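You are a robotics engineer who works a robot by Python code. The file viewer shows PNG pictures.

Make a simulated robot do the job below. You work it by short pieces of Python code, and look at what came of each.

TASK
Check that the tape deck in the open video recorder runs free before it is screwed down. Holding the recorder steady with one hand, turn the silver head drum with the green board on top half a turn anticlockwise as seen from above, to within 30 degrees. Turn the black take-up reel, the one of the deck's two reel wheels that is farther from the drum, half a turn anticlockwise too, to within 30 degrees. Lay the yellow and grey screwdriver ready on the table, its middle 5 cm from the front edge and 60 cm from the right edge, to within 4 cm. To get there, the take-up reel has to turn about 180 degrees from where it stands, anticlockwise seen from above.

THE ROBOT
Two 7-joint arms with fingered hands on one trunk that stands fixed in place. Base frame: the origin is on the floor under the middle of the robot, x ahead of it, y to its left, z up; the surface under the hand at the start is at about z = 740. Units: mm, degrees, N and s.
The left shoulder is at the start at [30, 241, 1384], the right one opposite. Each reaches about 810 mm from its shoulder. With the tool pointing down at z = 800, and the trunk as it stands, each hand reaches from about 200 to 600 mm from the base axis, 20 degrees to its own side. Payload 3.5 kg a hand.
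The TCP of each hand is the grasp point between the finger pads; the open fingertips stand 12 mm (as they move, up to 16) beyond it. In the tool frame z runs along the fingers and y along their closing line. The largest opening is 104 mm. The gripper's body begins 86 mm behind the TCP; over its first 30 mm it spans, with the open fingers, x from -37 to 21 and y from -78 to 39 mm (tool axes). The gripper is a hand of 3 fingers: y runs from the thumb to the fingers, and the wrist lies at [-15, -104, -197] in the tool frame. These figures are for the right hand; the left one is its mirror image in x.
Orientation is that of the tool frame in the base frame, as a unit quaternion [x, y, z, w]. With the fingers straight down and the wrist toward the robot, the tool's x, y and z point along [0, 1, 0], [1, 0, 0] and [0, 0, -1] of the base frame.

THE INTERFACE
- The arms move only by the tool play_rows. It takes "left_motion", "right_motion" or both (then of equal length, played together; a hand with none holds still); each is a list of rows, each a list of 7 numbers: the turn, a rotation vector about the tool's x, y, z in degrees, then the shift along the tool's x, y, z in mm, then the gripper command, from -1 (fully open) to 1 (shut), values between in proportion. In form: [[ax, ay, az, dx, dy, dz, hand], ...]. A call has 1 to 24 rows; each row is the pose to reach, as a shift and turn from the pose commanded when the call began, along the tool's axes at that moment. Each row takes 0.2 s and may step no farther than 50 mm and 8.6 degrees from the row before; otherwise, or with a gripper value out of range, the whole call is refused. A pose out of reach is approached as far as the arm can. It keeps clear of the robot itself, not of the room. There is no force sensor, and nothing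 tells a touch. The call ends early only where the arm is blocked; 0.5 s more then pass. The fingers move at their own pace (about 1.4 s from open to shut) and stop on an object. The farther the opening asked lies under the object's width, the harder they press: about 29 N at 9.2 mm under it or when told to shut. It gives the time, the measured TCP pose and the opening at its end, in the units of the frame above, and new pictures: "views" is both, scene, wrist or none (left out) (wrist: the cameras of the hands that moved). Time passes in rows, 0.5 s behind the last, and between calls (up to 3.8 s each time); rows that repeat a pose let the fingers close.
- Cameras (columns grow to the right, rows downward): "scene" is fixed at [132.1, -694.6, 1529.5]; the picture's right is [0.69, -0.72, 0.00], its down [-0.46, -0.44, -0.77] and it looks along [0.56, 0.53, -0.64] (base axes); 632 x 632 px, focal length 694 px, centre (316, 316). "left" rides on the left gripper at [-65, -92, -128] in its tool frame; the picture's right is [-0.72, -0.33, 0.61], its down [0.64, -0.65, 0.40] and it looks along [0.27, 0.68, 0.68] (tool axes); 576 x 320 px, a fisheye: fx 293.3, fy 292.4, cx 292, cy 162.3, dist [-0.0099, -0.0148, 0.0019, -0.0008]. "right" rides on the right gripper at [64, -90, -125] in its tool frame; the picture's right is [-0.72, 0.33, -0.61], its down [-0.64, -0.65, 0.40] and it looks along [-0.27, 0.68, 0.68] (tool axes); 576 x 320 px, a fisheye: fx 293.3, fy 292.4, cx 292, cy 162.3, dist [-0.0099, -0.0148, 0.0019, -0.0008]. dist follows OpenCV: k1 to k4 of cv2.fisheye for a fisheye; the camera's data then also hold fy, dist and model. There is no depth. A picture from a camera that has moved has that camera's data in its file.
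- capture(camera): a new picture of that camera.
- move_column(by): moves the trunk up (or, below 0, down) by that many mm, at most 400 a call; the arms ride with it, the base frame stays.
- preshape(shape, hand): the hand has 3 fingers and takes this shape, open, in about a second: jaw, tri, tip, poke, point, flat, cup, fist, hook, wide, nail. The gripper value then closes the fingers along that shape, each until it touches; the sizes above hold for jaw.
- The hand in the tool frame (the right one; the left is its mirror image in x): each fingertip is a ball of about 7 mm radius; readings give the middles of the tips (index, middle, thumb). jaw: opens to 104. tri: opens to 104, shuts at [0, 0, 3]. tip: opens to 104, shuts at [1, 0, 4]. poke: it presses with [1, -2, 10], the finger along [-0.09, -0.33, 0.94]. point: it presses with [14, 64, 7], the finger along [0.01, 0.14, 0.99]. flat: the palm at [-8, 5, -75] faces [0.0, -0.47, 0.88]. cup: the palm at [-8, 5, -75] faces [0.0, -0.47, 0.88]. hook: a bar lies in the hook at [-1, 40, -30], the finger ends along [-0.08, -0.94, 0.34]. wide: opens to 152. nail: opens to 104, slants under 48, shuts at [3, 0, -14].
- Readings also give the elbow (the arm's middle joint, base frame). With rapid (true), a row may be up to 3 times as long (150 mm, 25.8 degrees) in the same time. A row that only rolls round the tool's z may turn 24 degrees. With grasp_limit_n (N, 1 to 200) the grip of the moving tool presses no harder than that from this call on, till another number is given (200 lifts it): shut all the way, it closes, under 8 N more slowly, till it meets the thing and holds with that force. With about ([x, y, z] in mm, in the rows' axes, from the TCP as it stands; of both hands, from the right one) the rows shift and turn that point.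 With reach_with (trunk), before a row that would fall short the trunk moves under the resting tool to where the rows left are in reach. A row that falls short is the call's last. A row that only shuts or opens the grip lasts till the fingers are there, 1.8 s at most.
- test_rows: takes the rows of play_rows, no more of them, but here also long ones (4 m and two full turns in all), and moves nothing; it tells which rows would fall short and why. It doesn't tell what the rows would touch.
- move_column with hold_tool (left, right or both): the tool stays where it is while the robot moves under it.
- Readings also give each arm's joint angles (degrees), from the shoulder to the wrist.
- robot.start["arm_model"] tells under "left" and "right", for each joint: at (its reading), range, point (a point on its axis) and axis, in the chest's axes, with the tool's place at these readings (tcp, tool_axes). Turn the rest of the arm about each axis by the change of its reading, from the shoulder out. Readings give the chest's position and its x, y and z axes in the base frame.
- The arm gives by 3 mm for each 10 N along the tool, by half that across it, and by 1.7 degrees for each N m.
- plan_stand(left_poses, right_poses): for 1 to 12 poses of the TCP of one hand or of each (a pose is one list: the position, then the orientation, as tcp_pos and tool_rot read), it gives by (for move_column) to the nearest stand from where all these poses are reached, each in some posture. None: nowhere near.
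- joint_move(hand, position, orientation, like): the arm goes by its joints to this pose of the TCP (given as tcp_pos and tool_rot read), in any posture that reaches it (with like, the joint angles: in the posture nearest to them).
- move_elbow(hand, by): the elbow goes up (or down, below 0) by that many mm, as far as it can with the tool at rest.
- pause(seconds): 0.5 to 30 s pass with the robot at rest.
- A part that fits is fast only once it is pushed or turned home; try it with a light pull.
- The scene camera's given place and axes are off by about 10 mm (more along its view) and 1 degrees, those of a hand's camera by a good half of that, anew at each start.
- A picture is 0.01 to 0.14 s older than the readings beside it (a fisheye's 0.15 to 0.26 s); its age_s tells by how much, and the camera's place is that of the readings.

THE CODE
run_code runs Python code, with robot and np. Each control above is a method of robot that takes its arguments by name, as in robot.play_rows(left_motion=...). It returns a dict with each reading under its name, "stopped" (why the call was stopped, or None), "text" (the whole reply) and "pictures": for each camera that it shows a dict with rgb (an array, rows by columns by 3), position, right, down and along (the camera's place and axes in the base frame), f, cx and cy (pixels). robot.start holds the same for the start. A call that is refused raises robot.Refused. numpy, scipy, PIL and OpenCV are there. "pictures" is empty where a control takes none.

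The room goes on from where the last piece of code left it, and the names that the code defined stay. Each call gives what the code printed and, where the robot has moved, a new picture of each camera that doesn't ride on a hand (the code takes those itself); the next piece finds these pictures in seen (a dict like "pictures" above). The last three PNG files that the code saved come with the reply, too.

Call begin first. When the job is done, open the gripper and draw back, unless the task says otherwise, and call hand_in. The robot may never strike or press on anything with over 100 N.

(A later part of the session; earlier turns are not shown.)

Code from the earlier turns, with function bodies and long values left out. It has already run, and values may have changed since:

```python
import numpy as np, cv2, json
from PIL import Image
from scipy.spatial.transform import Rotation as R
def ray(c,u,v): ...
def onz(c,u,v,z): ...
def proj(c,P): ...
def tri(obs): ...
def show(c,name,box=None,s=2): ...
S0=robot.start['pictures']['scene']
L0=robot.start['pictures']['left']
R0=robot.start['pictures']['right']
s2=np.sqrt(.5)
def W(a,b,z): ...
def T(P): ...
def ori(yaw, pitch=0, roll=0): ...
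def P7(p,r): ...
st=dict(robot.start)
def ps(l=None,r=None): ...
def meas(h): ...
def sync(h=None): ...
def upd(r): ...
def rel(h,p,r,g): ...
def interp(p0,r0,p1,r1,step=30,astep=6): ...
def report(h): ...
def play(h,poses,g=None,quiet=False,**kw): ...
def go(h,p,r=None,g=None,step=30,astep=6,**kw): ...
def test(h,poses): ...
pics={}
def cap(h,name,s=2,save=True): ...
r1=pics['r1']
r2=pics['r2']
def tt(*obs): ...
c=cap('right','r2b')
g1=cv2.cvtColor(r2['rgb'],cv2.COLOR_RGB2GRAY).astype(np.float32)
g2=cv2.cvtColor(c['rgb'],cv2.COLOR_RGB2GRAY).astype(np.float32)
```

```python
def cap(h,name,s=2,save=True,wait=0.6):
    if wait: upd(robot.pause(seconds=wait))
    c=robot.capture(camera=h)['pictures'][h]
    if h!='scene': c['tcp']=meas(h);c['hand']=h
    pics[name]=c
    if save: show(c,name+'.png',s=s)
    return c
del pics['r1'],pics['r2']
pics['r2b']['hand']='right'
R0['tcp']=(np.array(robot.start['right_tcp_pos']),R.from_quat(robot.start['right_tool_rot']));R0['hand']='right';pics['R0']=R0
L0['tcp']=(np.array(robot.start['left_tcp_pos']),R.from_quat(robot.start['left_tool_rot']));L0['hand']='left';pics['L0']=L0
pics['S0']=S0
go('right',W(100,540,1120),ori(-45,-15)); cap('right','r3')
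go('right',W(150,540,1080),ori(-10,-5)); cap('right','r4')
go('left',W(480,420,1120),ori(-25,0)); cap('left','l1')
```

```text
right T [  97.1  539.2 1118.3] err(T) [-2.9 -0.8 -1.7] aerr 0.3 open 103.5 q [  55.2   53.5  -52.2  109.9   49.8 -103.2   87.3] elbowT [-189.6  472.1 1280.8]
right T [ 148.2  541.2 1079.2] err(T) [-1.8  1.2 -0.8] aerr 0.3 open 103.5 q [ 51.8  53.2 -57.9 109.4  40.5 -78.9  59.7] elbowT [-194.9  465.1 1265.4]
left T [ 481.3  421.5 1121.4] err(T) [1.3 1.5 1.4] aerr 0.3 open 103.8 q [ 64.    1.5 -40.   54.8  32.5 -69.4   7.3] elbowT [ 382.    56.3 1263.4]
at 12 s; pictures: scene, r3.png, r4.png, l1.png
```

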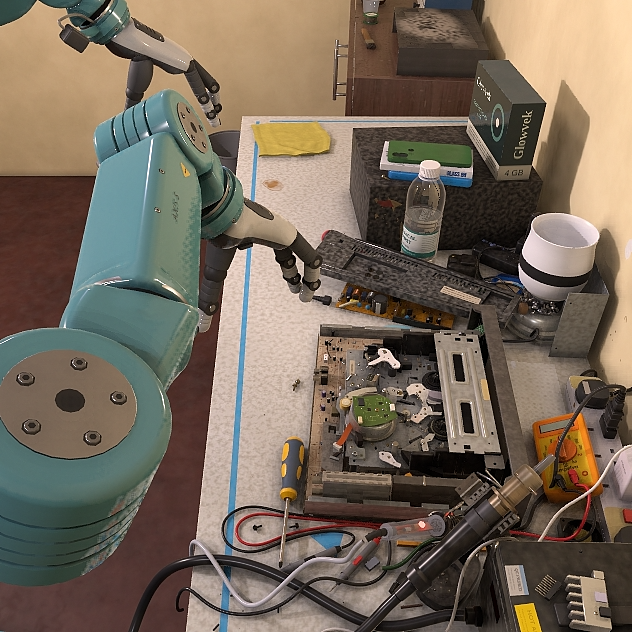

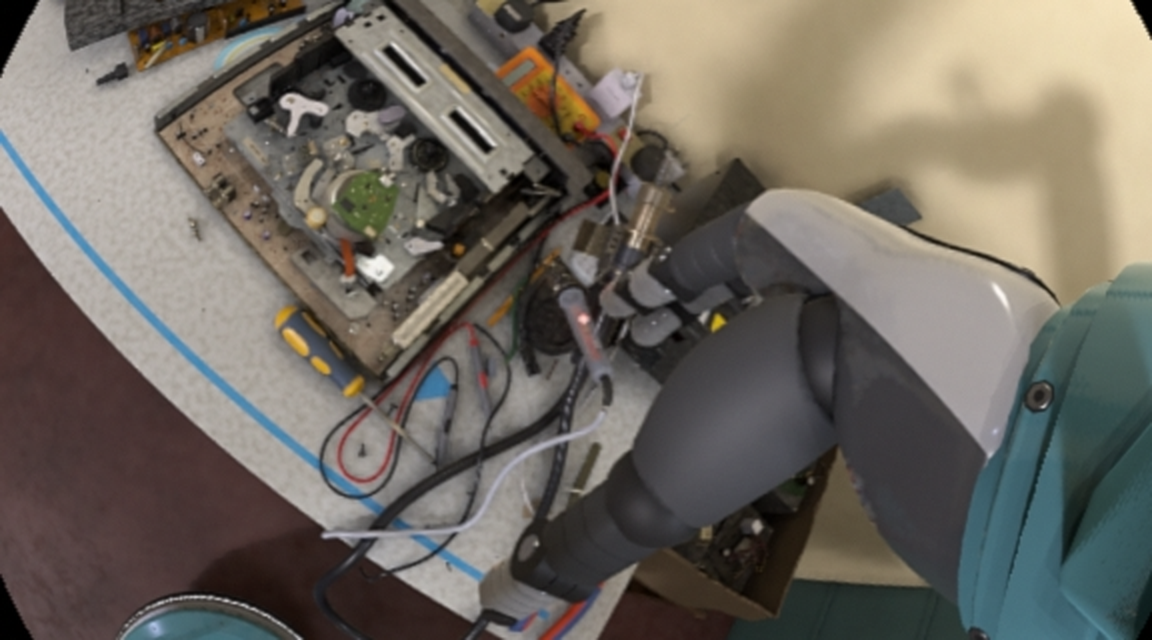

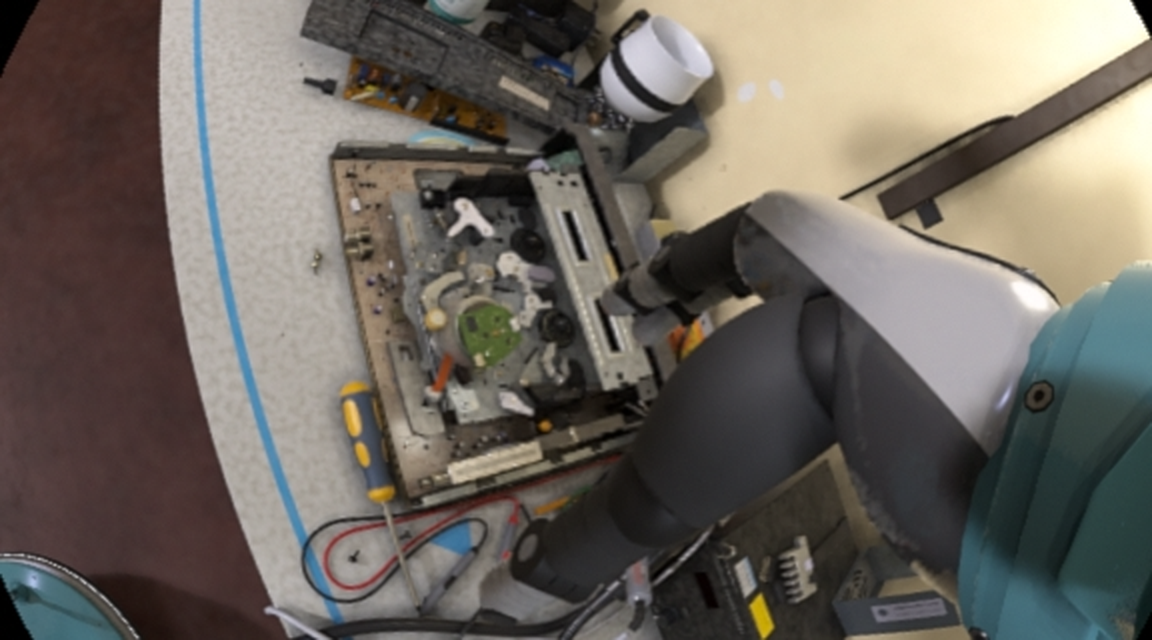

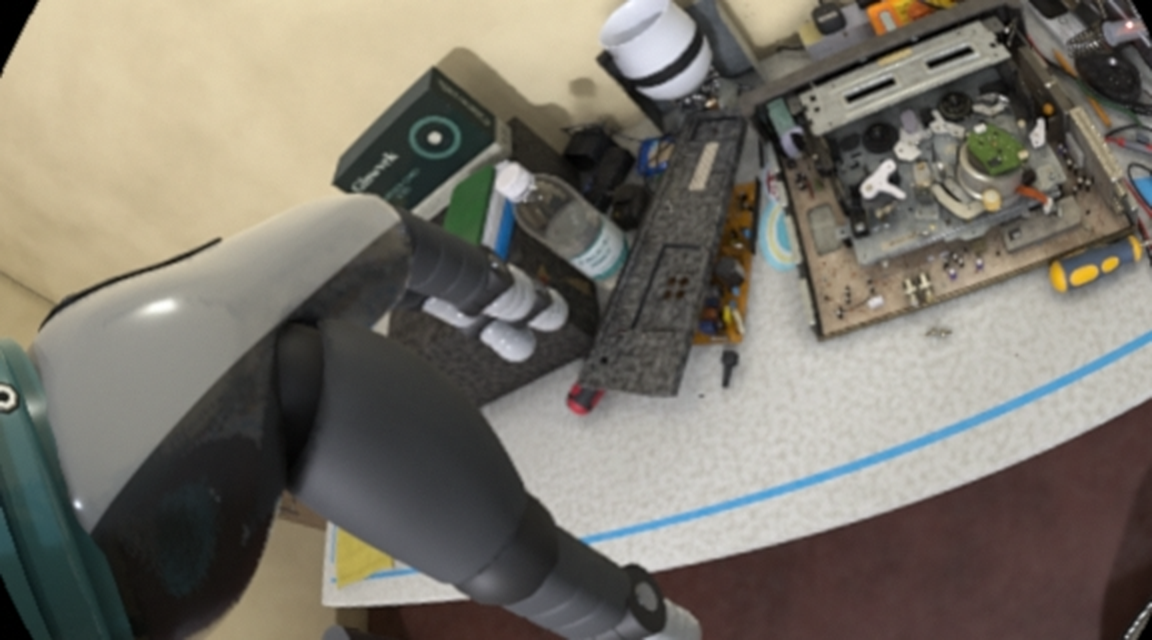

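```python
def col(by,**kw):
    r=upd(robot.move_column(by=by,**kw));sync()
    print(r['stopped'],'chest',st['chest position'],st['chest axes'],st['trunk travel left (down, up)']);report('left');report('right')
col(-80)
col(-150,hold_tool='both')
```

```text
None chest [21.8, -0.5, 1304.6] [[0.9981, 0.0, -0.0617], [0.0, 1.0, -0.0001], [0.0617, 0.0001, 0.9981]] [-398.0, 356.0]
left T [ 479.6  420.9 1042.6] err(T) [0. 0. 0.] aerr 0.0 open 103.8 q [ 60.6  -1.3 -30.5  60.6  23.8 -74.6   4.2] elbowT [ 371.9   62.2 1163.5]
right T [149.6 540.6 999.6] err(T) [0. 0. 0.] aerr 0.0 open 103.5 q [ 38.5  46.3 -37.5 112.2  33.6 -87.4  50.8] elbowT [-182.1  450.5 1133.1]
None chest [61.5, 0.2, 1155.0] [[0.9852, 0.0, -0.1712], [0.0, 1.0, 0.0], [0.1712, 0.0, 0.9852]] [-248.0, 506.0]
left T [ 479.2  420.5 1042.3] err(T) [0. 0. 0.] aerr 0.0 open 103.8 q [ 77.1  -1.9 -26.1  75.   26.  -98.3   9.1] elbowT [ 415.5  106.9 1059.6]
right T [149.3 540.4 999.3] err(T) [0. 0. 0.] aerr 0.0 open 103.5 q [  59.7   46.6  -27.3  124.1   49.2 -113.1   52.3] elbowT [-135.1  505.3 1035.1]
at 16 s; pictures: scene
```

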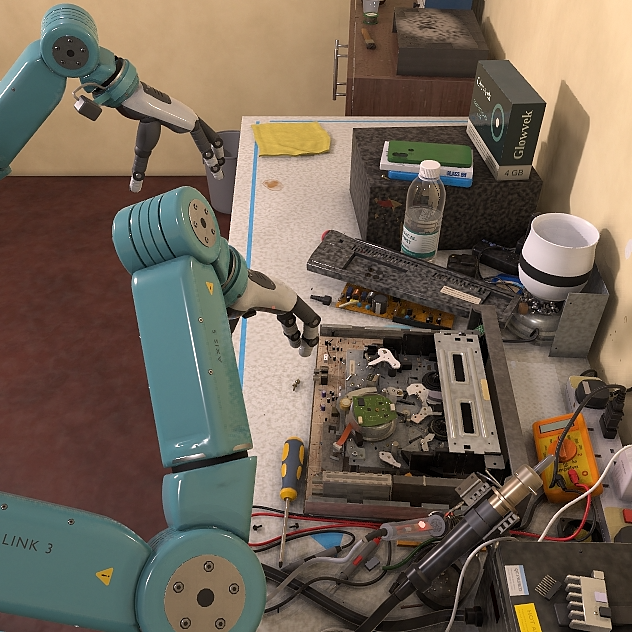

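```python
AM=robot.start['arm_model']
def chest():
    return np.array(st['chest position'],float),np.array(st['chest axes'],float).T
def fk(h,q,ch=None):
    m=AM[h];cp,cR=ch or chest()
    Rm=np.eye(3);t=np.zeros(3);pts=[]
    for i in range(7):
        p=np.array(m['point'][i]);ax=np.array(m['axis'][i]);ax=ax/np.linalg.norm(ax)
        pts.append(Rm@p+t)
        Ri=R.from_rotvec(ax*np.radians(q[i]-m['at'][i])).as_matrix()
        t=t+Rm@(p-Ri@p);Rm=Rm@Ri
    tcp=Rm@np.array(m['tcp'])+t
    return cp+cR@tcp,R.from_matrix(cR@Rm@np.array(m['tool_axes']).T),np.array(pts)@cR.T+cp
for h in('left','right'):
    p,r,pts=fk(h,st[h+'_joint angles']);print(p-meas(h)[0],np.degrees((r.inv()*meas(h)[1]).magnitude()));print(T(pts))
go('right',W(230,620,950),ori(-10,0)); cap('right','r5')
go('right',W(260,640,930),ori(-40,0)); cap('right','r6')
```

```text
[ 0.8  0.4 -0.9] 0.1714797635715532
[[ 180.2  -65.4 1151.6]
 [ 227.6 -112.8 1151.6]
 [ 284.5  -51.7 1116.6]
 [ 415.   106.6 1058.9]
 [ 441.   183.8 1104.8]
 [ 458.1  317.  1238.4]
 [ 469.5  348.2 1194.5]]
[-0.8 -0.1 -0.2] 0.08940644184509819
[[ -65.1  180.  1151.6]
 [-112.5  227.3 1151.6]
 [-125.4  307.4 1111.5]
 [-132.2  504.7 1031.2]
 [ -55.9  514.1 1084.6]
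 [  86.   477.  1204.4]
 [ 102.7  501.  1157.8]]
right T [229.6 619.4 950. ] err(T) [-0.4 -0.6  0. ] aerr 0.4 open 103.3 q [ 65.6  41.4 -41.4 100.5  38.7 -91.9  45.5] elbowT [ -95.2  509.  1036.9]
right T [259.2 641.5 929.3] err(T) [-0.8  1.5 -0.7] aerr 0.3 open 103.3 q [  70.4   28.4  -47.2   85.    22.  -102.5   69.1] elbowT [ -24.   490.7 1033.7]
at 21 s; pictures: scene, r5.png, r6.png
```

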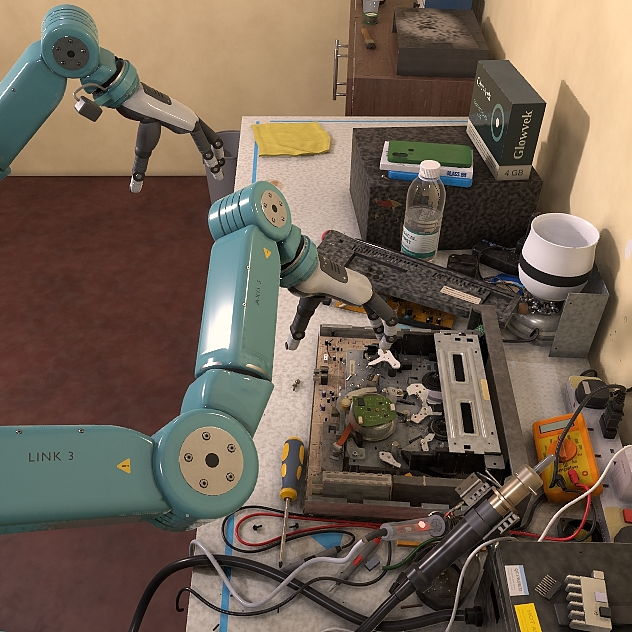

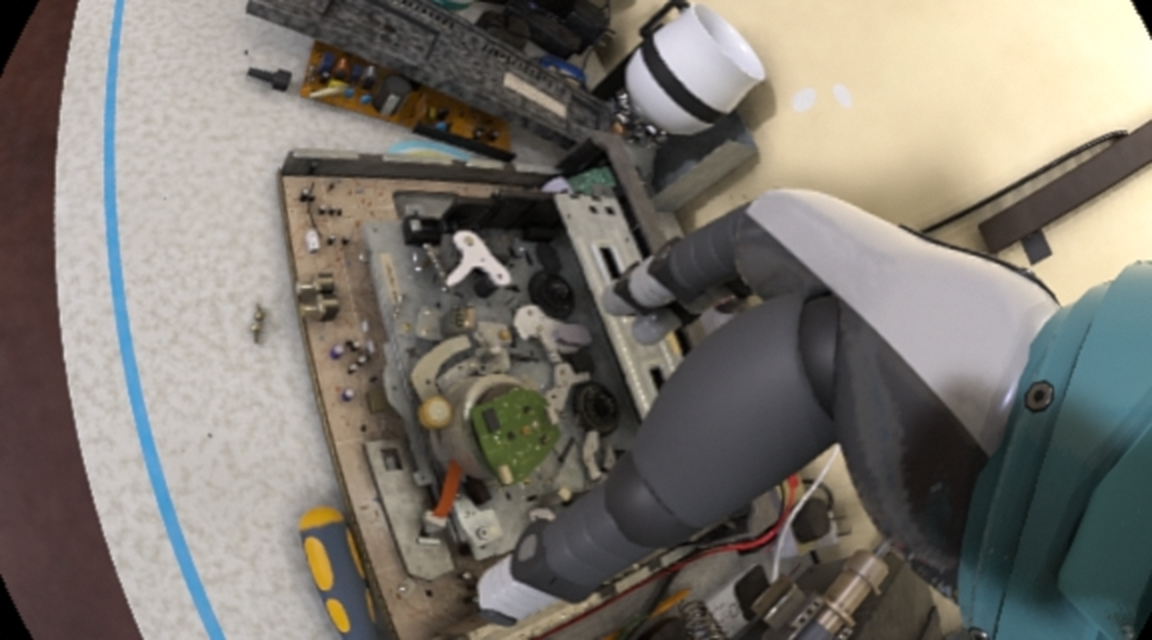

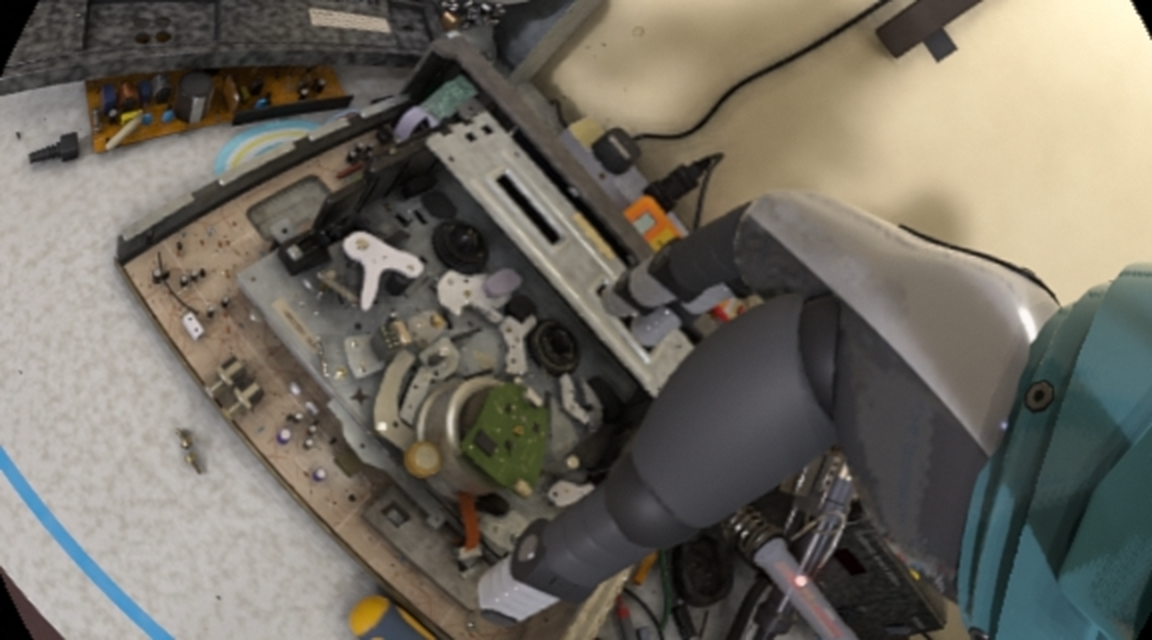

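```python
go('right',W(230,600,920),ori(-45,-20)); cap('right','r7')
go('right',W(270,640,920),ori(-75,-10)); cap('right','r8')
go('right',W(200,640,920),ori(-5,0)); cap('right','r9')
```

```text
right T [229.2 599.8 919. ] err(T) [-0.8 -0.2 -1. ] aerr 0.3 open 103.3 q [  69.1   29.   -39.3   82.9   37.4 -112.2   70.7] elbowT [ -32.7  495.2 1031.4]
right T [270.5 640.9 918.7] err(T) [ 0.5  0.9 -1.3] aerr 0.1 open 103.3 q [  77.4   16.2  -43.9   60.1   20.7 -112.8   92.1] elbowT [  38.7  473.1 1058.8]
right T [200.3 640.8 919.9] err(T) [ 0.3  0.8 -0.1] aerr 0.5 open 103.3 q [ 61.5  49.3 -42.6 100.6  43.8 -81.2  40. ] elbowT [-138.3  509.4 1036.6]
at 28 s; pictures: scene, r7.png, r8.png, r9.png
```

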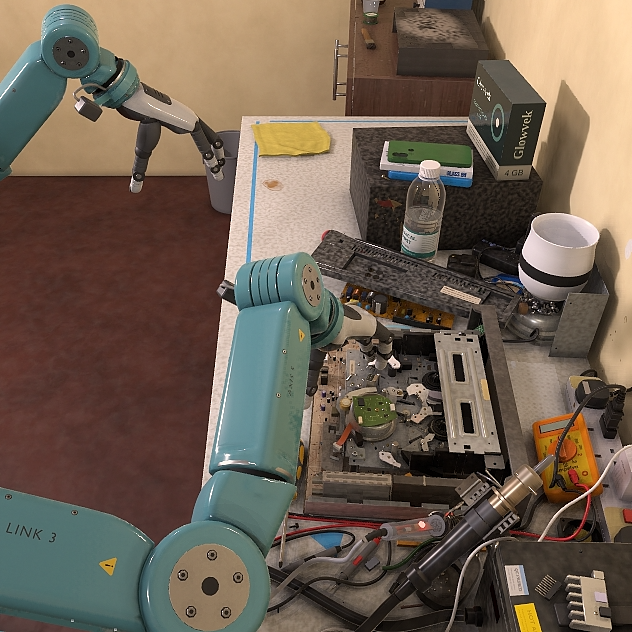

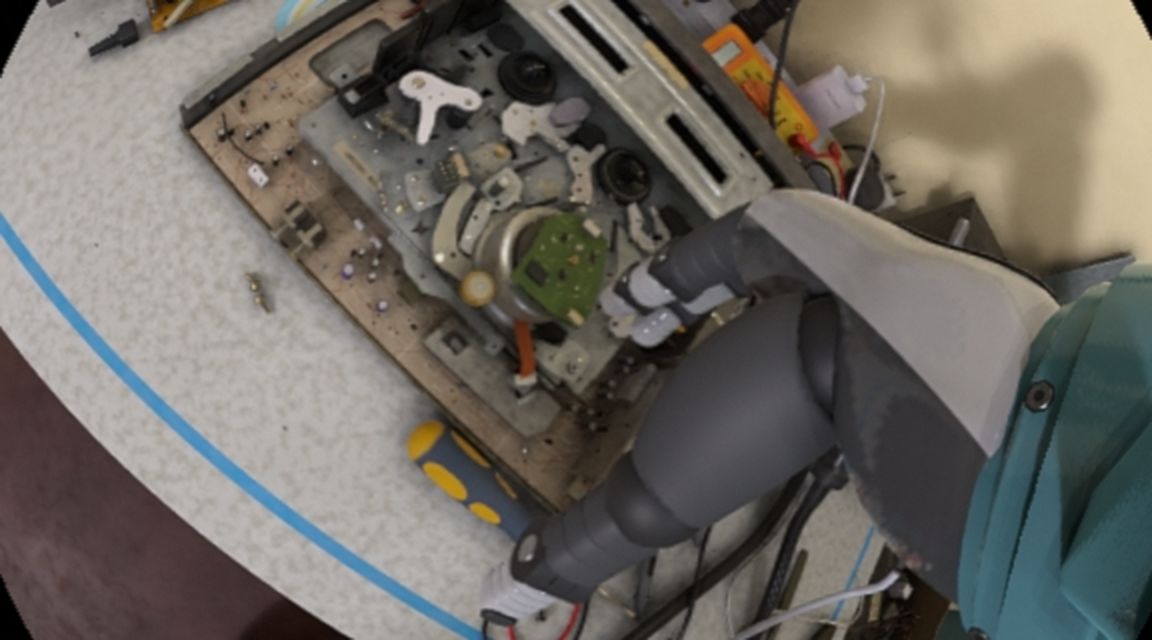

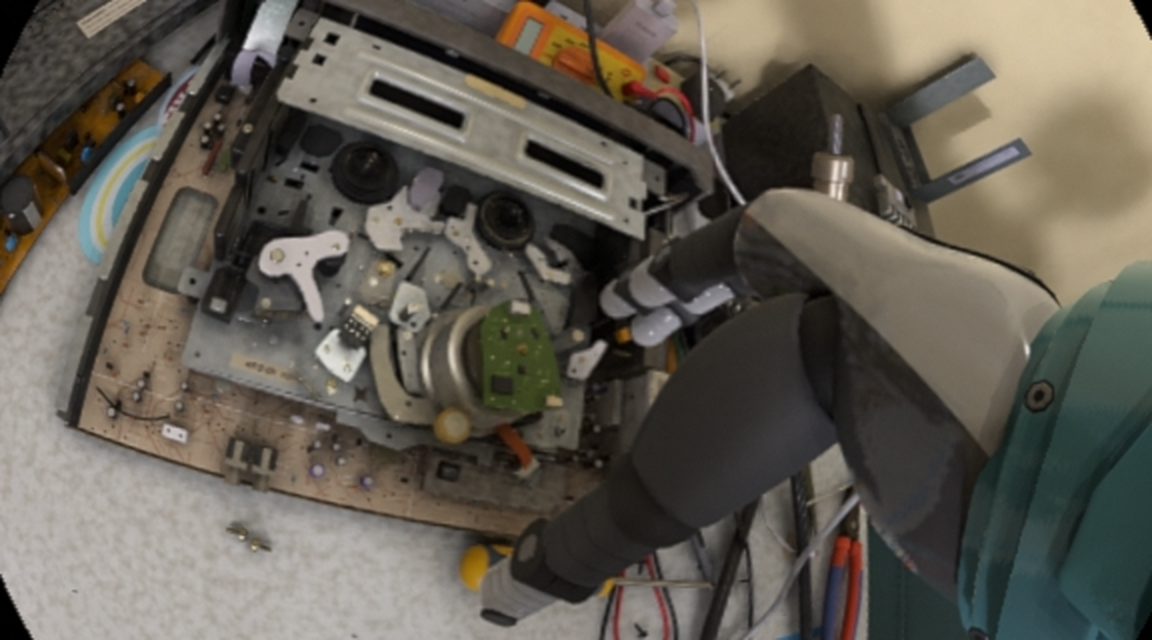

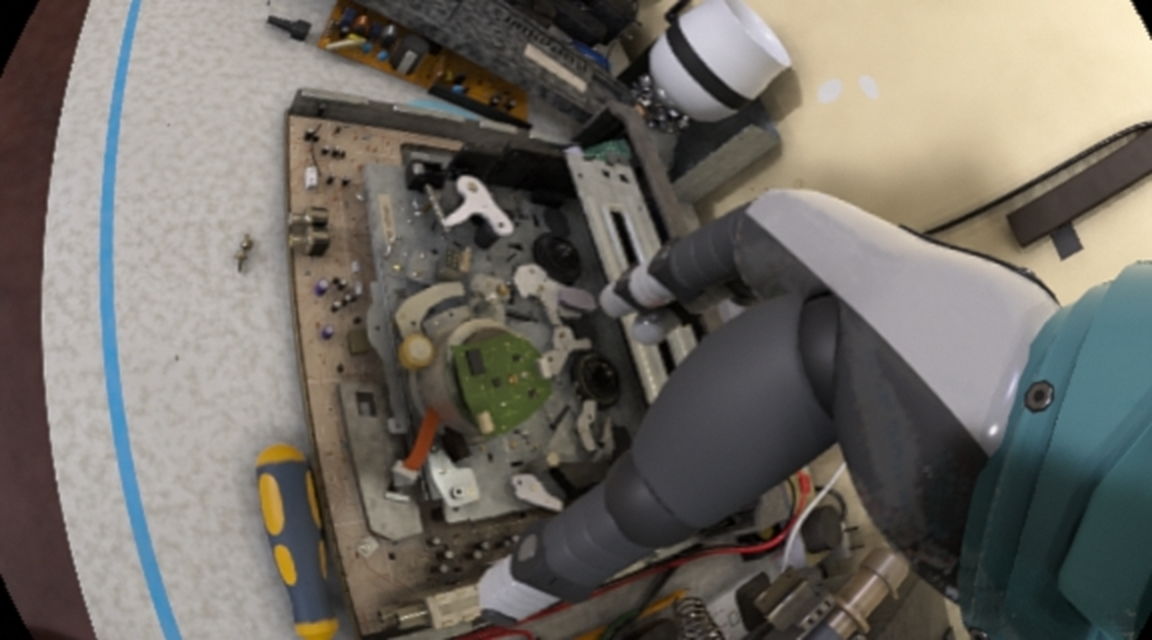

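```python
from scipy.optimize import least_squares
def handmask(h):
    m=np.ones((320,576),np.uint8)
    poly=np.array([(1152,250),(1060,285),(900,215),(790,180),(740,195),(640,250),(590,295),(625,350),(650,380),(610,465),(510,520),(468,590),(490,640),(600,620),(720,540),(830,460),(950,600),(960,640),(1152,640)])/2
    if h=='left':
        poly=np.array([(0,320),(210,230),(340,185),(400,195),(520,255),(578,300),(530,372),(465,385),(545,490),(660,560),(715,640),(480,640),(310,520),(295,490),(250,610),(200,640),(0,640)])/2
    cv2.fillPoly(m,[poly.astype(np.int32)],0);return m
def ortho(c,z,a0,a1,b0,b1,res=0.5,mask=False):
    # picture: up = +b, right = -a  (as seen from above from the table's front)
    aa=np.arange(a1,a0,-res);bb=np.arange(b1,b0,-res)
    A,B=np.meshgrid(aa,bb)
    P=np.stack([(A+B)*s2,(A-B)*s2,np.full_like(A,z,dtype=float)],-1).reshape(-1,3)
    uv=proj(c,P).reshape(A.shape+(2,)).astype(np.float32)
    im=cv2.remap(c['rgb'],uv[...,0],uv[...,1],cv2.INTER_CUBIC)
    if mask:
        m=handmask(c['hand']) if 'hand' in c else np.ones(c['rgb'].shape[:2],np.uint8)
        return im,uv,cv2.erode(cv2.remap(m,uv[...,0],uv[...,1],cv2.INTER_NEAREST),np.ones((9,9),np.uint8))
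    return im
sift=cv2.SIFT_create(contrastThreshold=0.02)
feat={}
def features(n):
    c=pics[n];im,uv,m=ortho(c,765,-150,700,440,950,0.6,True)
    k,d=sift.detectAndCompute(cv2.cvtColor(im,cv2.COLOR_RGB2GRAY),m)
    xy=np.array([q.pt for q in k],np.float32)
    u=cv2.remap(uv,xy[:,0:1],xy[:,1:2],cv2.INTER_LINEAR)[:,0]
    feat[n]=(xy,u,d,np.array([q.angle for q in k]),np.array([q.size for q in k]))
def rays(c,uv):
    uv=np.array(uv,float)
    if c.get('model')=='fisheye':
        K=np.array([[c['f'],0,c['cx']],[0,c['fy'],c['cy']],[0,0,1.]])
        x=cv2.fisheye.undistortPoints(uv[None],K,np.array(c['dist'],float))[0]
    else: x=(uv-[c['cx'],c['cy']])/c['f']
    d=np.c_[x,np.ones(len(x))];return d/np.linalg.norm(d,axis=1)[:,None]
def camR(c): return np.stack([c['right'],c['down'],c['along']],1)
def matchall(names):
    M=[]
    bf=cv2.BFMatcher()
    for i,n in enumerate(names):
        for m in names[i+1:]:
            f,g=feat[n],feat[m]
            mm=[a for a,b in bf.knnMatch(f[2],g[2],k=2) if a.distance<0.72*b.distance]
            mm=[a for a in mm if np.linalg.norm(f[0][a.queryIdx]-g[0][a.trainIdx])<90 and abs((f[3][a.queryIdx]-g[3][a.trainIdx]+180)%360-180)<20 and f[4][a.queryIdx]<25]
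            if len(mm)>=5: M.append((n,m,rays(pics[n],f[1][[a.queryIdx for a in mm]]),rays(pics[m],g[1][[a.trainIdx for a in mm]])))
    return M
names=list(pics)
for n in names: features(n)
M=matchall(names);print(sum(len(m[2]) for m in M),[(m[0],m[1],len(m[2])) for m in M])
def BA(M,names):
    ix={'right':0,'left':6,'scene':12}
    def cams(x):
        out={}
        for i,n in enumerate(names):
            c=pics[n];k=ix[c.get('hand','scene')];e=x[18+6*i:24+6*i]
            Rc=camR(c);out[n]=(c['position']+Rc@x[k:k+3]+e[:3],R.from_rotvec(np.radians(e[3:])).as_matrix()@Rc@R.from_rotvec(np.radians(x[k+3:k+6])).as_matrix())
        return out
    def res(x,raw=False):
        C=cams(x);r=[]
        for n,m,d1,d2 in M:
            (p1,R1),(p2,R2)=C[n],C[m];a=d1@R1.T;b=d2@R2.T;t=p2-p1;t=t/np.linalg.norm(t)
            na=np.cross(t,a);nb=np.cross(t,b)
            r.append(np.sum(na*b,1)/np.sqrt(np.sum(na**2,1)+np.sum(nb**2,1))*293/0.4)
        r=np.concatenate(r)
        if raw: return r
        r=np.sign(r)*np.sqrt(np.log1p(r**2))*0.7
        pr=np.r_[x[:12]/np.tile([4,4,4,.5,.5,.5],2),x[12:18]/[10,10,15,1,1,1],x[18:]/np.tile([.6,.6,.6,.12,.12,.12],len(names))]
        return np.r_[r,pr]
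    x0=np.zeros(18+6*len(names))
    s=least_squares(res,x0)
    print('median px before/after',np.median(abs(res(x0,True)))*.4,np.median(abs(res(s.x,True)))*.4)
    cov=np.linalg.inv(s.jac.T@s.jac)
    print(np.round(s.x[:18].reshape(3,6),2).tolist());print(np.round(np.sqrt(np.diag(cov))[:18].reshape(3,6),2).tolist())
    return s.x,cams(s.x)
import time;t0=time.time()
X,CC=BA(M,names);print(time.time()-t0)
```

```text
6194 [('r2b', 'R0', 54), ('r2b', 'L0', 50), ('r2b', 'S0', 14), ('r2b', 'r3', 226), ('r2b', 'r4', 121), ('r2b', 'l1', 35), ('r2b', 'r5', 54), ('r2b', 'r6', 30), ('r2b', 'r7', 42), ('r2b', 'r8', 39), ('r2b', 'r9', 79), ('R0', 'L0', 44), ('R0', 'S0', 16), ('R0', 'r3', 46), ('R0', 'r4', 79), ('R0', 'l1', 36), ('R0', 'r5', 45), ('R0', 'r6', 18), ('R0', 'r7', 19), ('R0', 'r8', 9), ('R0', 'r9', 48), ('L0', 'r3', 107), ('L0', 'r4', 117), ('L0', 'l1', 220), ('L0', 'r5', 82), ('L0', 'r6', 80), ('L0', 'r7', 87), ('L0', 'r8', 63), ('L0', 'r9', 50), ('S0', 'r3', 31), ('S0', 'r4', 35), ('S0', 'l1', 30), ('S0', 'r5', 101), ('S0', 'r6', 85), ('S0', 'r7', 82), ('S0', 'r8', 44), ('S0', 'r9', 92), ('r3', 'r4', 251), ('r3', 'l1', 81), ('r3', 'r5', 141), ('r3', 'r6', 104), ('r3', 'r7', 100), ('r3', 'r8', 57), ('r3', 'r9', 120), ('r4', 'l1', 128), ('r4', 'r5', 210), ('r4', 'r6', 86), ('r4', 'r7', 66), ('r4', 'r8', 31), ('r4', 'r9', 128), ('l1', 'r5', 81), ('l1', 'r6', 78), ('l1', 'r7', 62), ('l1', 'r8', 47), ('l1', 'r9', 54), ('r5', 'r6', 243), ('r5', 'r7', 210), ('r5', 'r8', 79), ('r5', 'r9', 413), ('r6', 'r7', 306), ('r6', 'r8', 182), ('r6', 'r9', 154), ('r7', 'r8', 154), ('r7', 'r9', 158), ('r8', 'r9', 60)]
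median px before/after 1.5160212504634438 0.12600166331424112
[[-0.34, 2.18, -16.33, -0.15, -0.45, 0.26], [5.85, -2.55, 7.14, -0.36, -0.12, 0.05], [-3.2, 8.62, 0.42, -0.24, 0.95, -0.29]]
[[1.42, 0.8, 1.44, 0.12, 0.09, 0.13], [1.45, 1.6, 1.8, 0.15, 0.15, 0.17], [3.93, 3.4, 2.97, 0.2, 0.23, 0.23]]
4.38519287109375
at 28 s; pictures: none, as the robot has not moved
```

```python
def cal(c,n=None):
    k={'right':0,'left':6,'scene':12}[c.get('hand','scene')]
    d=dict(c)
    if n in CC: p,Rm=CC[n]
    else:
        Rc=camR(c);p=c['position']+Rc@X[k:k+3];Rm=Rc@R.from_rotvec(np.radians(X[k+3:k+6])).as_matrix()
    d['position']=p;d['right'],d['down'],d['along']=Rm.T;return d
def C(n): return cal(pics[n],n)
def tipsov(n,h,name,box,s=4):
    c=pics[n];p,r=c['tcp'];im=cv2.resize(c['rgb'],None,fx=s,fy=s,interpolation=cv2.INTER_CUBIC)
    for cc,colr in((c,(255,0,0)),(cal(c),(0,255,0))):
        for t in st[h+'_fingertips']:
            P=p+r.apply(t);u=proj(cc,P)[0];rad=7/np.linalg.norm(P-cc['position'])*293
            cv2.circle(im,tuple(int(x) for x in (u+.5)*s),int(rad*s),colr,1)
    Image.fromarray(im).crop([b*s for b in box]).save(name)
tipsov('r9','right','a.png',(200,100,420,320));tipsov('l1','left','b.png',(180,100,400,320))
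```

```text
at 28 s; pictures: a.png, b.png
```

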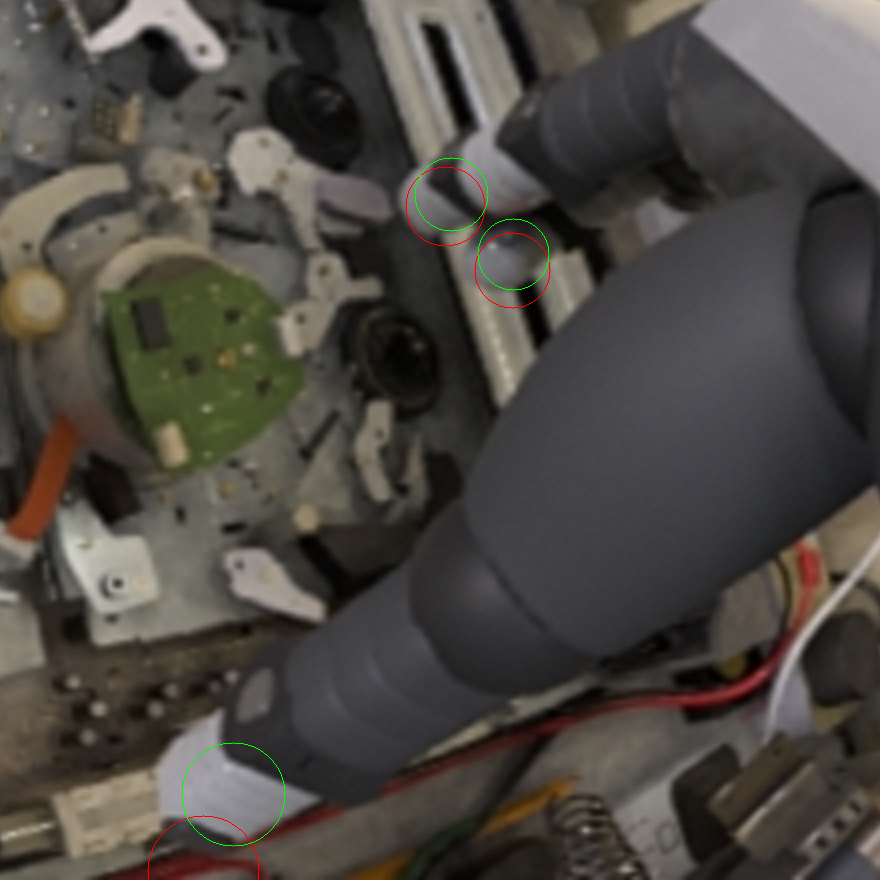

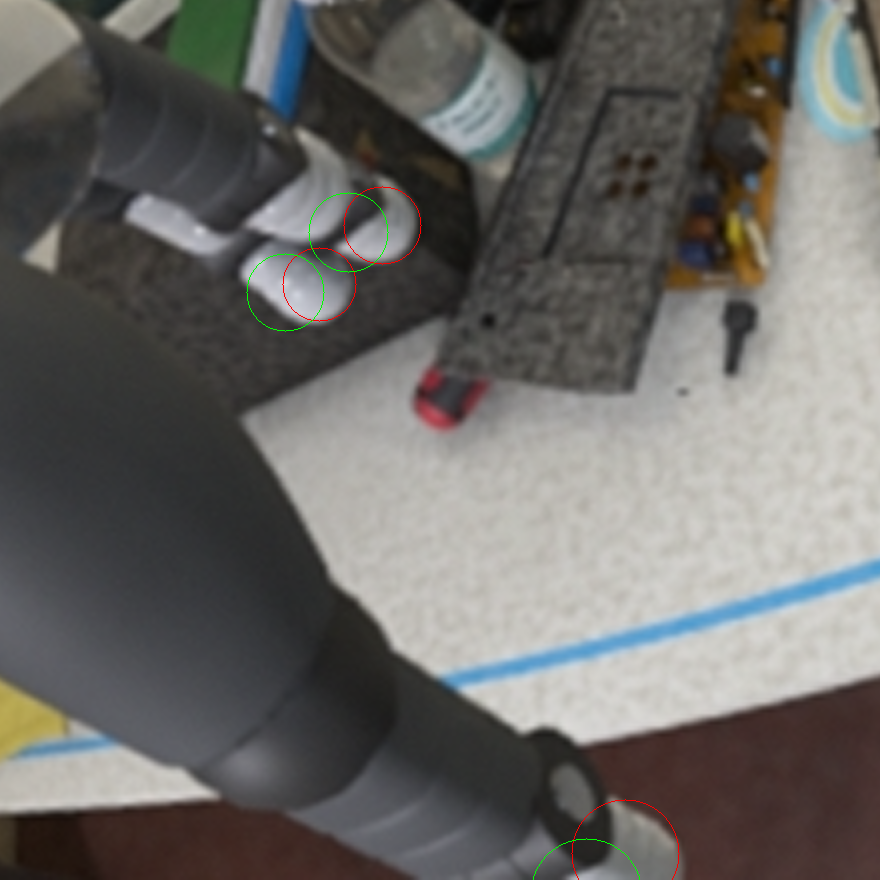

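```python
mount={}
for h in('left','right'):
    cs=[c for c in pics.values() if c.get('hand')==h]
    ps_=np.array([c['tcp'][1].inv().apply(c['position']-c['tcp'][0]) for c in cs])
    Rs=R.concatenate([c['tcp'][1].inv()*R.from_matrix(camR(c)) for c in cs])
    mount[h]=(ps_.mean(0),Rs.mean().as_matrix());print(h,ps_.mean(0),ps_.std(0))
tipobs={'right':([(308.8,149),(325.8,165.8),(252.5,298.3)],np.array(st['right_fingertips'])),'left':([(275.3,155),(259,171),(337,313.3)],np.array(st['left_fingertips']))}
def toolcam(h,x):
    k={'right':0,'left':6}[h];p,Rm=mount[h]
    d={kk:R0[kk] for kk in('f','fy','cx','cy','dist','model')}
    d['position']=p+Rm@x[k:k+3];d['right'],d['down'],d['along']=(Rm@R.from_rotvec(np.radians(x[k+3:k+6])).as_matrix()).T
    return d
def BA(M,names):
    ix={'right':0,'left':6,'scene':12}
    def cams(x):
        out={}
        for i,n in enumerate(names):
            c=pics[n];k=ix[c.get('hand','scene')];e=x[18+6*i:24+6*i]
            Rc=camR(c);out[n]=(c['position']+Rc@x[k:k+3]+e[:3],R.from_rotvec(np.radians(e[3:])).as_matrix()@Rc@R.from_rotvec(np.radians(x[k+3:k+6])).as_matrix())
        return out
    def tipres(x): return np.concatenate([(proj(toolcam(h,x),tipobs[h][1])-tipobs[h][0]).ravel() for h in tipobs])
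    def res(x,raw=False):
        C=cams(x);r=[]
        for n,m,d1,d2 in M:
            (p1,R1),(p2,R2)=C[n],C[m];a=d1@R1.T;b=d2@R2.T;t=p2-p1;t=t/np.linalg.norm(t)
            na=np.cross(t,a);nb=np.cross(t,b)
            r.append(np.sum(na*b,1)/np.sqrt(np.sum(na**2,1)+np.sum(nb**2,1))*293/0.4)
        r=np.concatenate(r)
        if raw: return r
        r=np.sign(r)*np.sqrt(np.log1p(r**2))*0.7
        pr=np.r_[x[:12]/np.tile([5,5,12,.6,.6,.6],2),x[12:18]/[10,10,20,1,1,1],x[18:]/np.tile([.8,.8,.8,.15,.15,.15],len(names))]
        return np.r_[r,pr,tipres(x)/1.2]
    x0=np.zeros(18+6*len(names))
    s=least_squares(res,x0)
    print('median px',np.median(abs(res(s.x,True)))*.4,'tips',tipres(s.x))
    print(np.round(s.x[:18].reshape(3,6),2).tolist());print('pose corr rms',np.round(np.sqrt((s.x[18:].reshape(-1,6)**2).mean(0)),2).tolist())
    return s.x,cams(s.x)
X,CC=BA(M,names)
def grid(im,a0,a1,b0,b1,res,step=20):
    im=im.copy()
    for a in range(int(np.ceil(a0/step))*step,int(a1),step):
        x=int(round((a1-a)/res));cv2.line(im,(x,0),(x,8),(0,255,255),1);cv2.putText(im,str(a),(x-12,20),0,0.38,(0,255,255),1)
        for b in range(int(np.ceil(b0/step))*step,int(b1),step):
            y=int(round((b1-b)/res));cv2.drawMarker(im,(x,y),(0,255,255),cv2.MARKER_CROSS,5,1)
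    for b in range(int(np.ceil(b0/step))*step,int(b1),step):
        y=int(round((b1-b)/res));cv2.putText(im,str(b),(2,y+4),0,0.38,(0,255,255),1)
    return im
def omap(ns,z,box,res,name,step=20,cols=None):
    ims=[grid(ortho(C(n),z,*box,res),*box,res,step) for n in ns]
    cols=cols or len(ims)
    while len(ims)%cols: ims.append(np.zeros_like(ims[0]))
    Image.fromarray(np.vstack([np.hstack(ims[i:i+cols]) for i in range(0,len(ims),cols)])).save(name)
# point cloud from matches
def cloud():
    P=[]
    for n,m,d1,d2 in M:
        (p1,R1),(p2,R2)=CC[n],CC[m]
        for a,b in zip(d1@R1.T,d2@R2.T):
            if np.degrees(np.arccos(a@b))<12: continue
            A=2*np.eye(3)-np.outer(a,a)-np.outer(b,b);q=np.linalg.solve(A,p1-a*(a@p1)+p2-b*(b@p2))
            if np.linalg.norm(np.cross(q-p1,a))<0.4: P.append(q)
    return T(np.array(P))
PC=cloud();tb=PC[(PC[:,1]<590)&(PC[:,1]>470)&(PC[:,0]>280)];print(len(PC),'table z',np.percentile(tb[:,2],[10,25,50,75,90]),len(tb))
omap(['r8'],775,(80,520,570,920),0.35,'a.png')
```

```text
left [ -66.7  -92.  -130. ] [0.3 0.1 0.7]
right [  63.5  -89.5 -123.4] [1.  0.8 0.8]
median px 0.1260572020053383 tips [ 0.1  0.6 -1.6 -1.5  0.6 -2.1 -0.4 -0.1  0.  -1.1 -0.8  2.3]
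[[0.95, 0.25, -20.03, -0.03, -0.5, 0.08], [1.29, -0.8, 3.67, -0.4, -0.2, -0.12], [-2.11, 5.33, -3.75, -0.22, 0.83, -0.46]]
pose corr rms [0.6, 0.49, 0.57, 0.07, 0.05, 0.07]
code16:60: RuntimeWarning: invalid value encountered in arccos
  if np.degrees(np.arccos(a@b))<12: continue
2490 table z [738.5 739.5 740.3 740.9 741.5] 847
at 28 s; pictures: a.png
```

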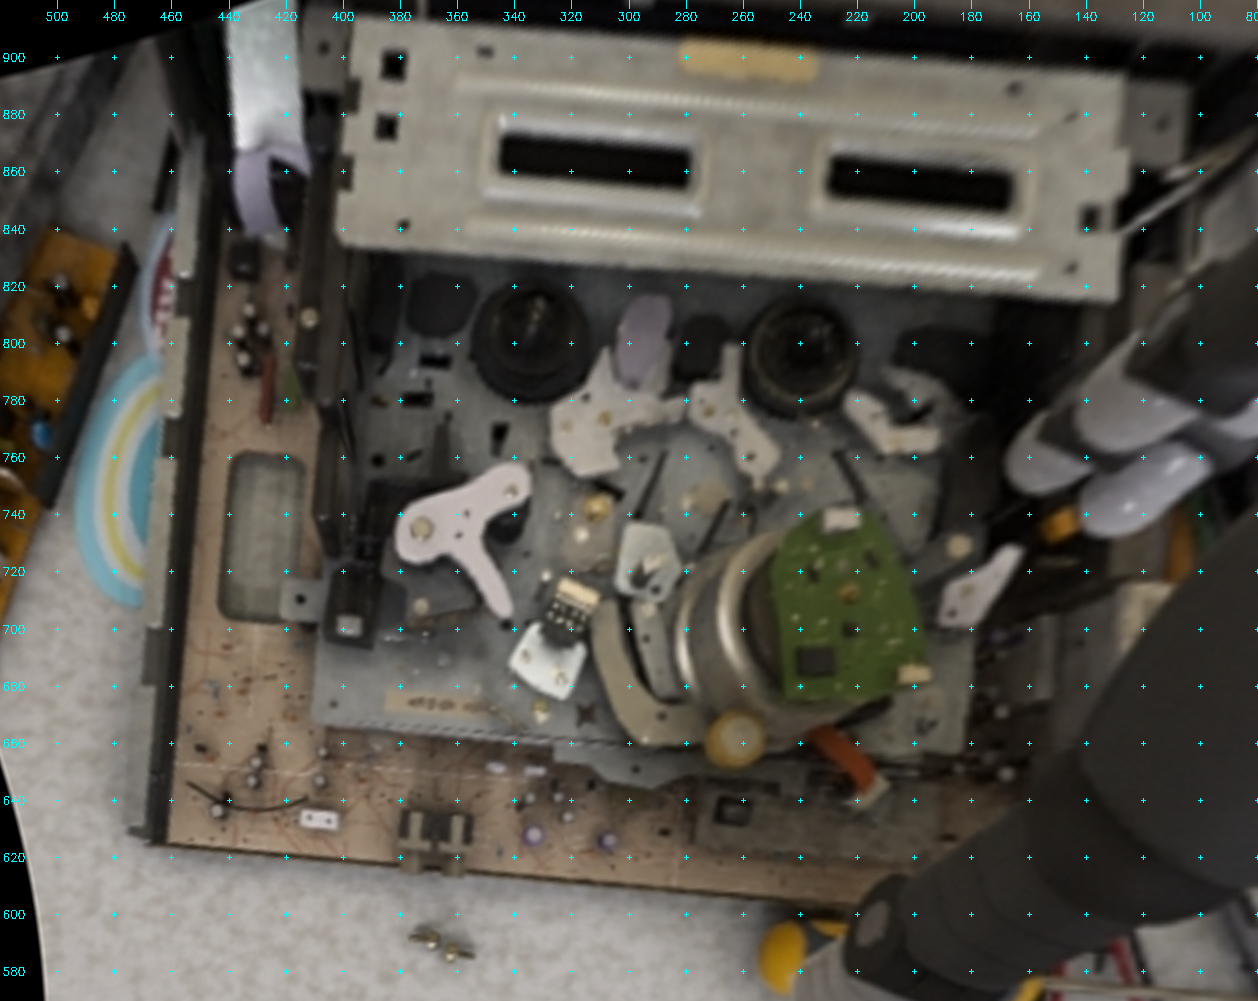

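```python
def view(c,P,half,size=400,gamma=1.0):
    # virtual pinhole looking at P (base), up = world z projected, half = mm at the target
    P=np.array(P,float);d=P-c['position'];D=np.linalg.norm(d);d/=D
    rt=np.cross(d,[0,0,1.]);rt/=np.linalg.norm(rt);dn=np.cross(d,rt)
    f=size/2/half*D
    v={'position':c['position'],'right':rt,'down':dn,'along':d,'f':f,'cx':(size-1)/2,'cy':(size-1)/2}
    U,V=np.meshgrid(np.arange(size),np.arange(size))
    Q=c['position']+((U-v['cx'])[...,None]*rt+(V-v['cy'])[...,None]*dn)/f*D+d*D
    uv=proj(c,Q.reshape(-1,3)).reshape(size,size,2).astype(np.float32)
    im=cv2.remap(c['rgb'].astype(np.float32),uv[...,0],uv[...,1],cv2.INTER_LANCZOS4)
    v['rgb']=(255*np.clip(im/255,0,1)**gamma).astype(np.uint8);return v
def sheet(ns,P,half,name,size=420,gamma=1.0,cols=3,draw=None):
    vs=[view(C(n) if isinstance(n,str) else n,P,half,size,gamma) for n in ns];ims=[]
    for n,v in zip(ns,vs):
        im=v['rgb'].copy()
        if draw: draw(im,v)
        if isinstance(n,str): cv2.putText(im,n,(4,14),0,0.5,(0,255,255),1)
        ims.append(im)
    while len(ims)%cols: ims.append(np.zeros_like(ims[0]))
    Image.fromarray(np.vstack([np.hstack(ims[i:i+cols]) for i in range(0,len(ims),cols)])).save(name);return vs
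ns=['S0','r5','r6','r7','r8','r9']
vd=sheet(ns,W(240,690,805),60,'a.png')
vr=sheet(ns,W(333,798,778),40,'b.png',gamma=0.5)
```

```text
at 28 s; pictures: a.png, b.png
```

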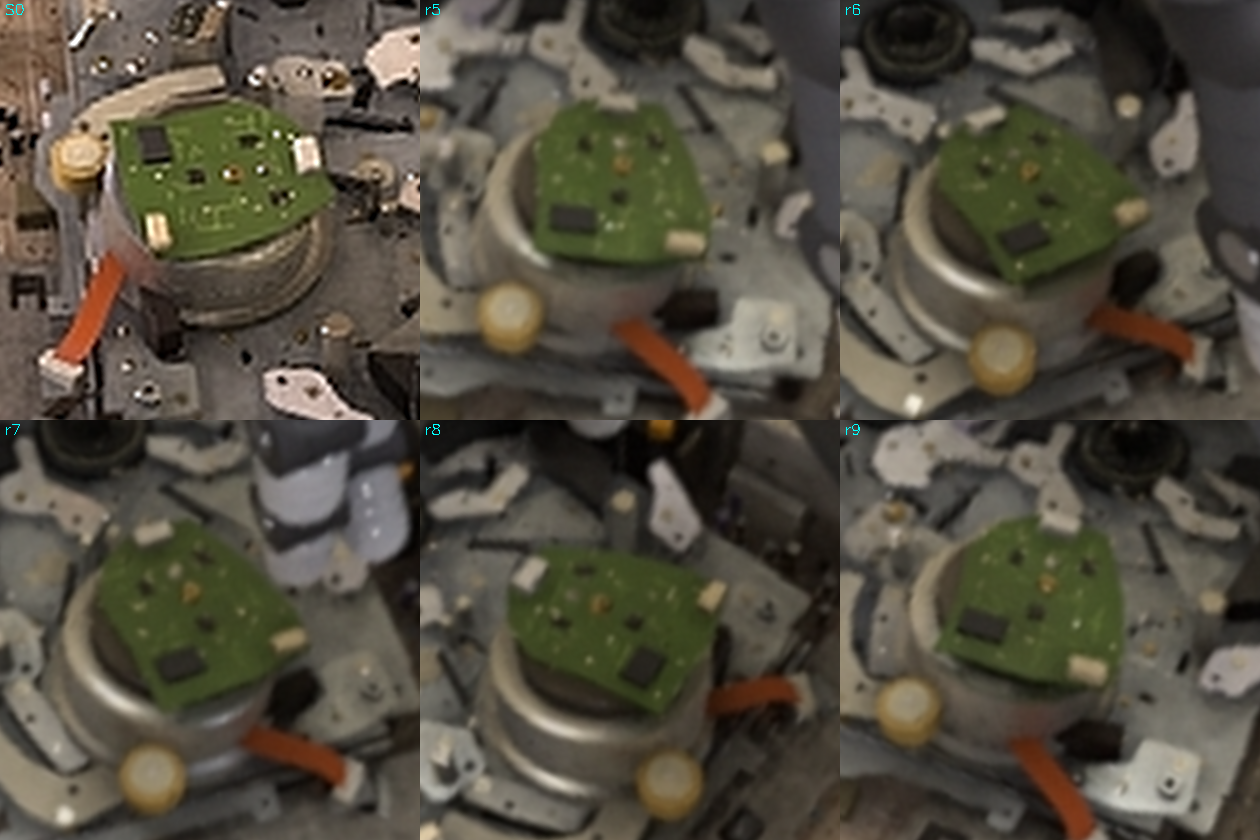

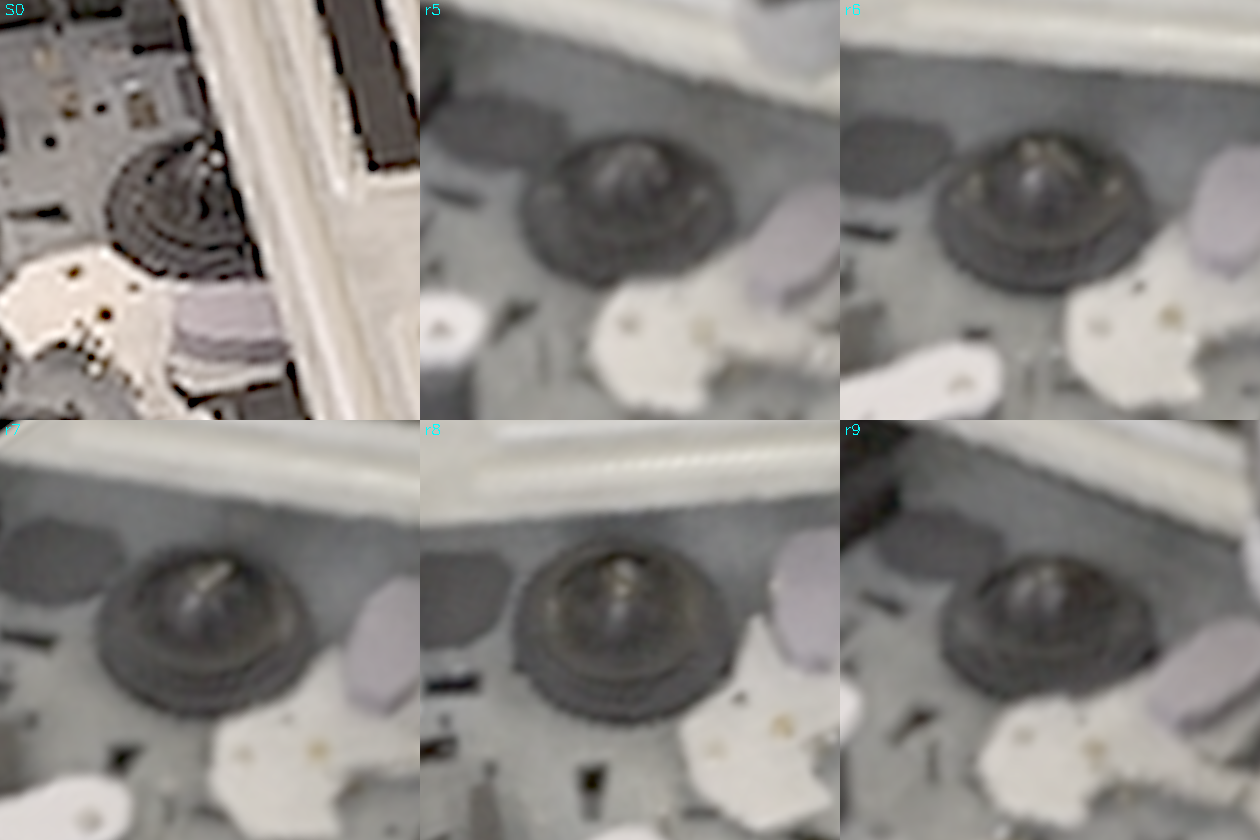

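```python
def tv(vs,pts,size=420,cols=3):
    obs=[]
    for p in pts:
        i=int(p[1]//size)*cols+int(p[0]//size);obs.append((vs[i],p[0]%size,p[1]%size))
    P,e=tri(obs);return T(P),e
print('brass',tv(vd,[(232,174),(622,163),(1030,171),(191,592),(599,602),(1046,583)]))
print('chip',tv(vd,[(155,143),(573,218),(1024,238),(180,664),(644,665),(982,625)]))
print('beige conn',tv(vd,[(157,230),(685,241),(1131,210),(288,640),(711,596),(1086,669)]))
print('white conn',tv(vd,[(305,153),(616,101),(985,117),(153,531),(530,573),(1060,521)]))
print('corner',tv(vd,[(109,121),(533,250),(1018,284),(165,708),(664,714),(936,646)]))
print('roller',tv(vd,[(79,154),(511,307),(1002,350),(153,770),(670,778),(908,702)]))
print('orange top',tv(vd,[(116,260),(628,322),(1095,318),(248,737),(712,702),(1027,741)]))
print('reel tip',tv(vr,[(213,152),(638,152),(1042,150),(218,570),(622,572),(1047,570)]))
def sweep(ns,box,res,zs,win=7):
    best=None;costs=[]
    cs=[C(n) for n in ns]
    for z in zs:
        ims=[];ms=[]
        for c in cs:
            im,uv,m=ortho(c,z,*box,res,True);g=cv2.cvtColor(im,cv2.COLOR_RGB2GRAY).astype(np.float32)
            mu=cv2.GaussianBlur(g,(0,0),win/2.5);sd=np.sqrt(np.maximum(cv2.GaussianBlur(g*g,(0,0),win/2.5)-mu*mu,0)+9)
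            ims.append((g,mu,sd));ms.append(m)
        sc=0;w=0
        for i in range(len(cs)):
            for j in range(i+1,len(cs)):
                n=(cv2.GaussianBlur(ims[i][0]*ims[j][0],(0,0),win/2.5)-ims[i][1]*ims[j][1])/(ims[i][2]*ims[j][2])
                mm=ms[i]*ms[j];sc=sc+n*mm;w=w+mm
        costs.append(sc/np.maximum(w,1))
    costs=np.array(costs);return np.array(zs)[costs.argmax(0)],costs.max(0)
box=(80,500,580,900)
H,Q=sweep(['r4','r5','r6','r7','r8','r9','r3'],box,1.0,np.arange(738,850,2.))
im=cv2.applyColorMap(np.clip((H-738)/110*255,0,255).astype(np.uint8),cv2.COLORMAP_TURBO)[...,::-1].copy();im[Q<0.45]=0
im=cv2.resize(im,None,fx=3,fy=3,interpolation=cv2.INTER_NEAREST);im=grid(im,*box,1/3)
for i,z in enumerate(range(740,850,10)):
    cc=cv2.applyColorMap(np.array([[int((z-738)/110*255)]],np.uint8),cv2.COLORMAP_TURBO)[0,0,::-1].tolist();cv2.rectangle(im,(300+i*50,930),(350+i*50,960),cc,-1);cv2.putText(im,str(z),(305+i*50,950),0,.5,(255,255,255),1)
Image.fromarray(im).save('a.png')
```

```text
brass (array([242.7, 697.4, 816.4]), [0.7, 0.4, 0.3, 0.2, 0.8, 0.6])
chip (array([254.4, 676.1, 819.8]), [0.6, 0.1, 0.3, 0.2, 0.3, 0.4])
beige conn (array([224.1, 672.7, 817. ]), [0.2, 0.3, 0.3, 0.1, 0.6, 0.5])
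white conn (array([245.9, 719.2, 817.8]), [0.7, 0.1, 0.4, 0.6, 0.3, 0.2])
corner (array([263.3, 664.1, 821.6]), [0.7, 0.3, 1.5, 0.6, 0.7, 0.5])
roller (array([270.4, 657. , 802.2]), [0.4, 0.5, 0.1, 0.5, 0.6, 0.2])
orange top (array([239.2, 662.1, 788.1]), [0.9, 0.9, 1.1, 0.6, 0.4, 1.0])
reel tip (array([333.2, 799.6, 792.5]), [0.8, 1.5, 1.3, 1.7, 1.6, 1.3])
at 28 s; pictures: a.png
```

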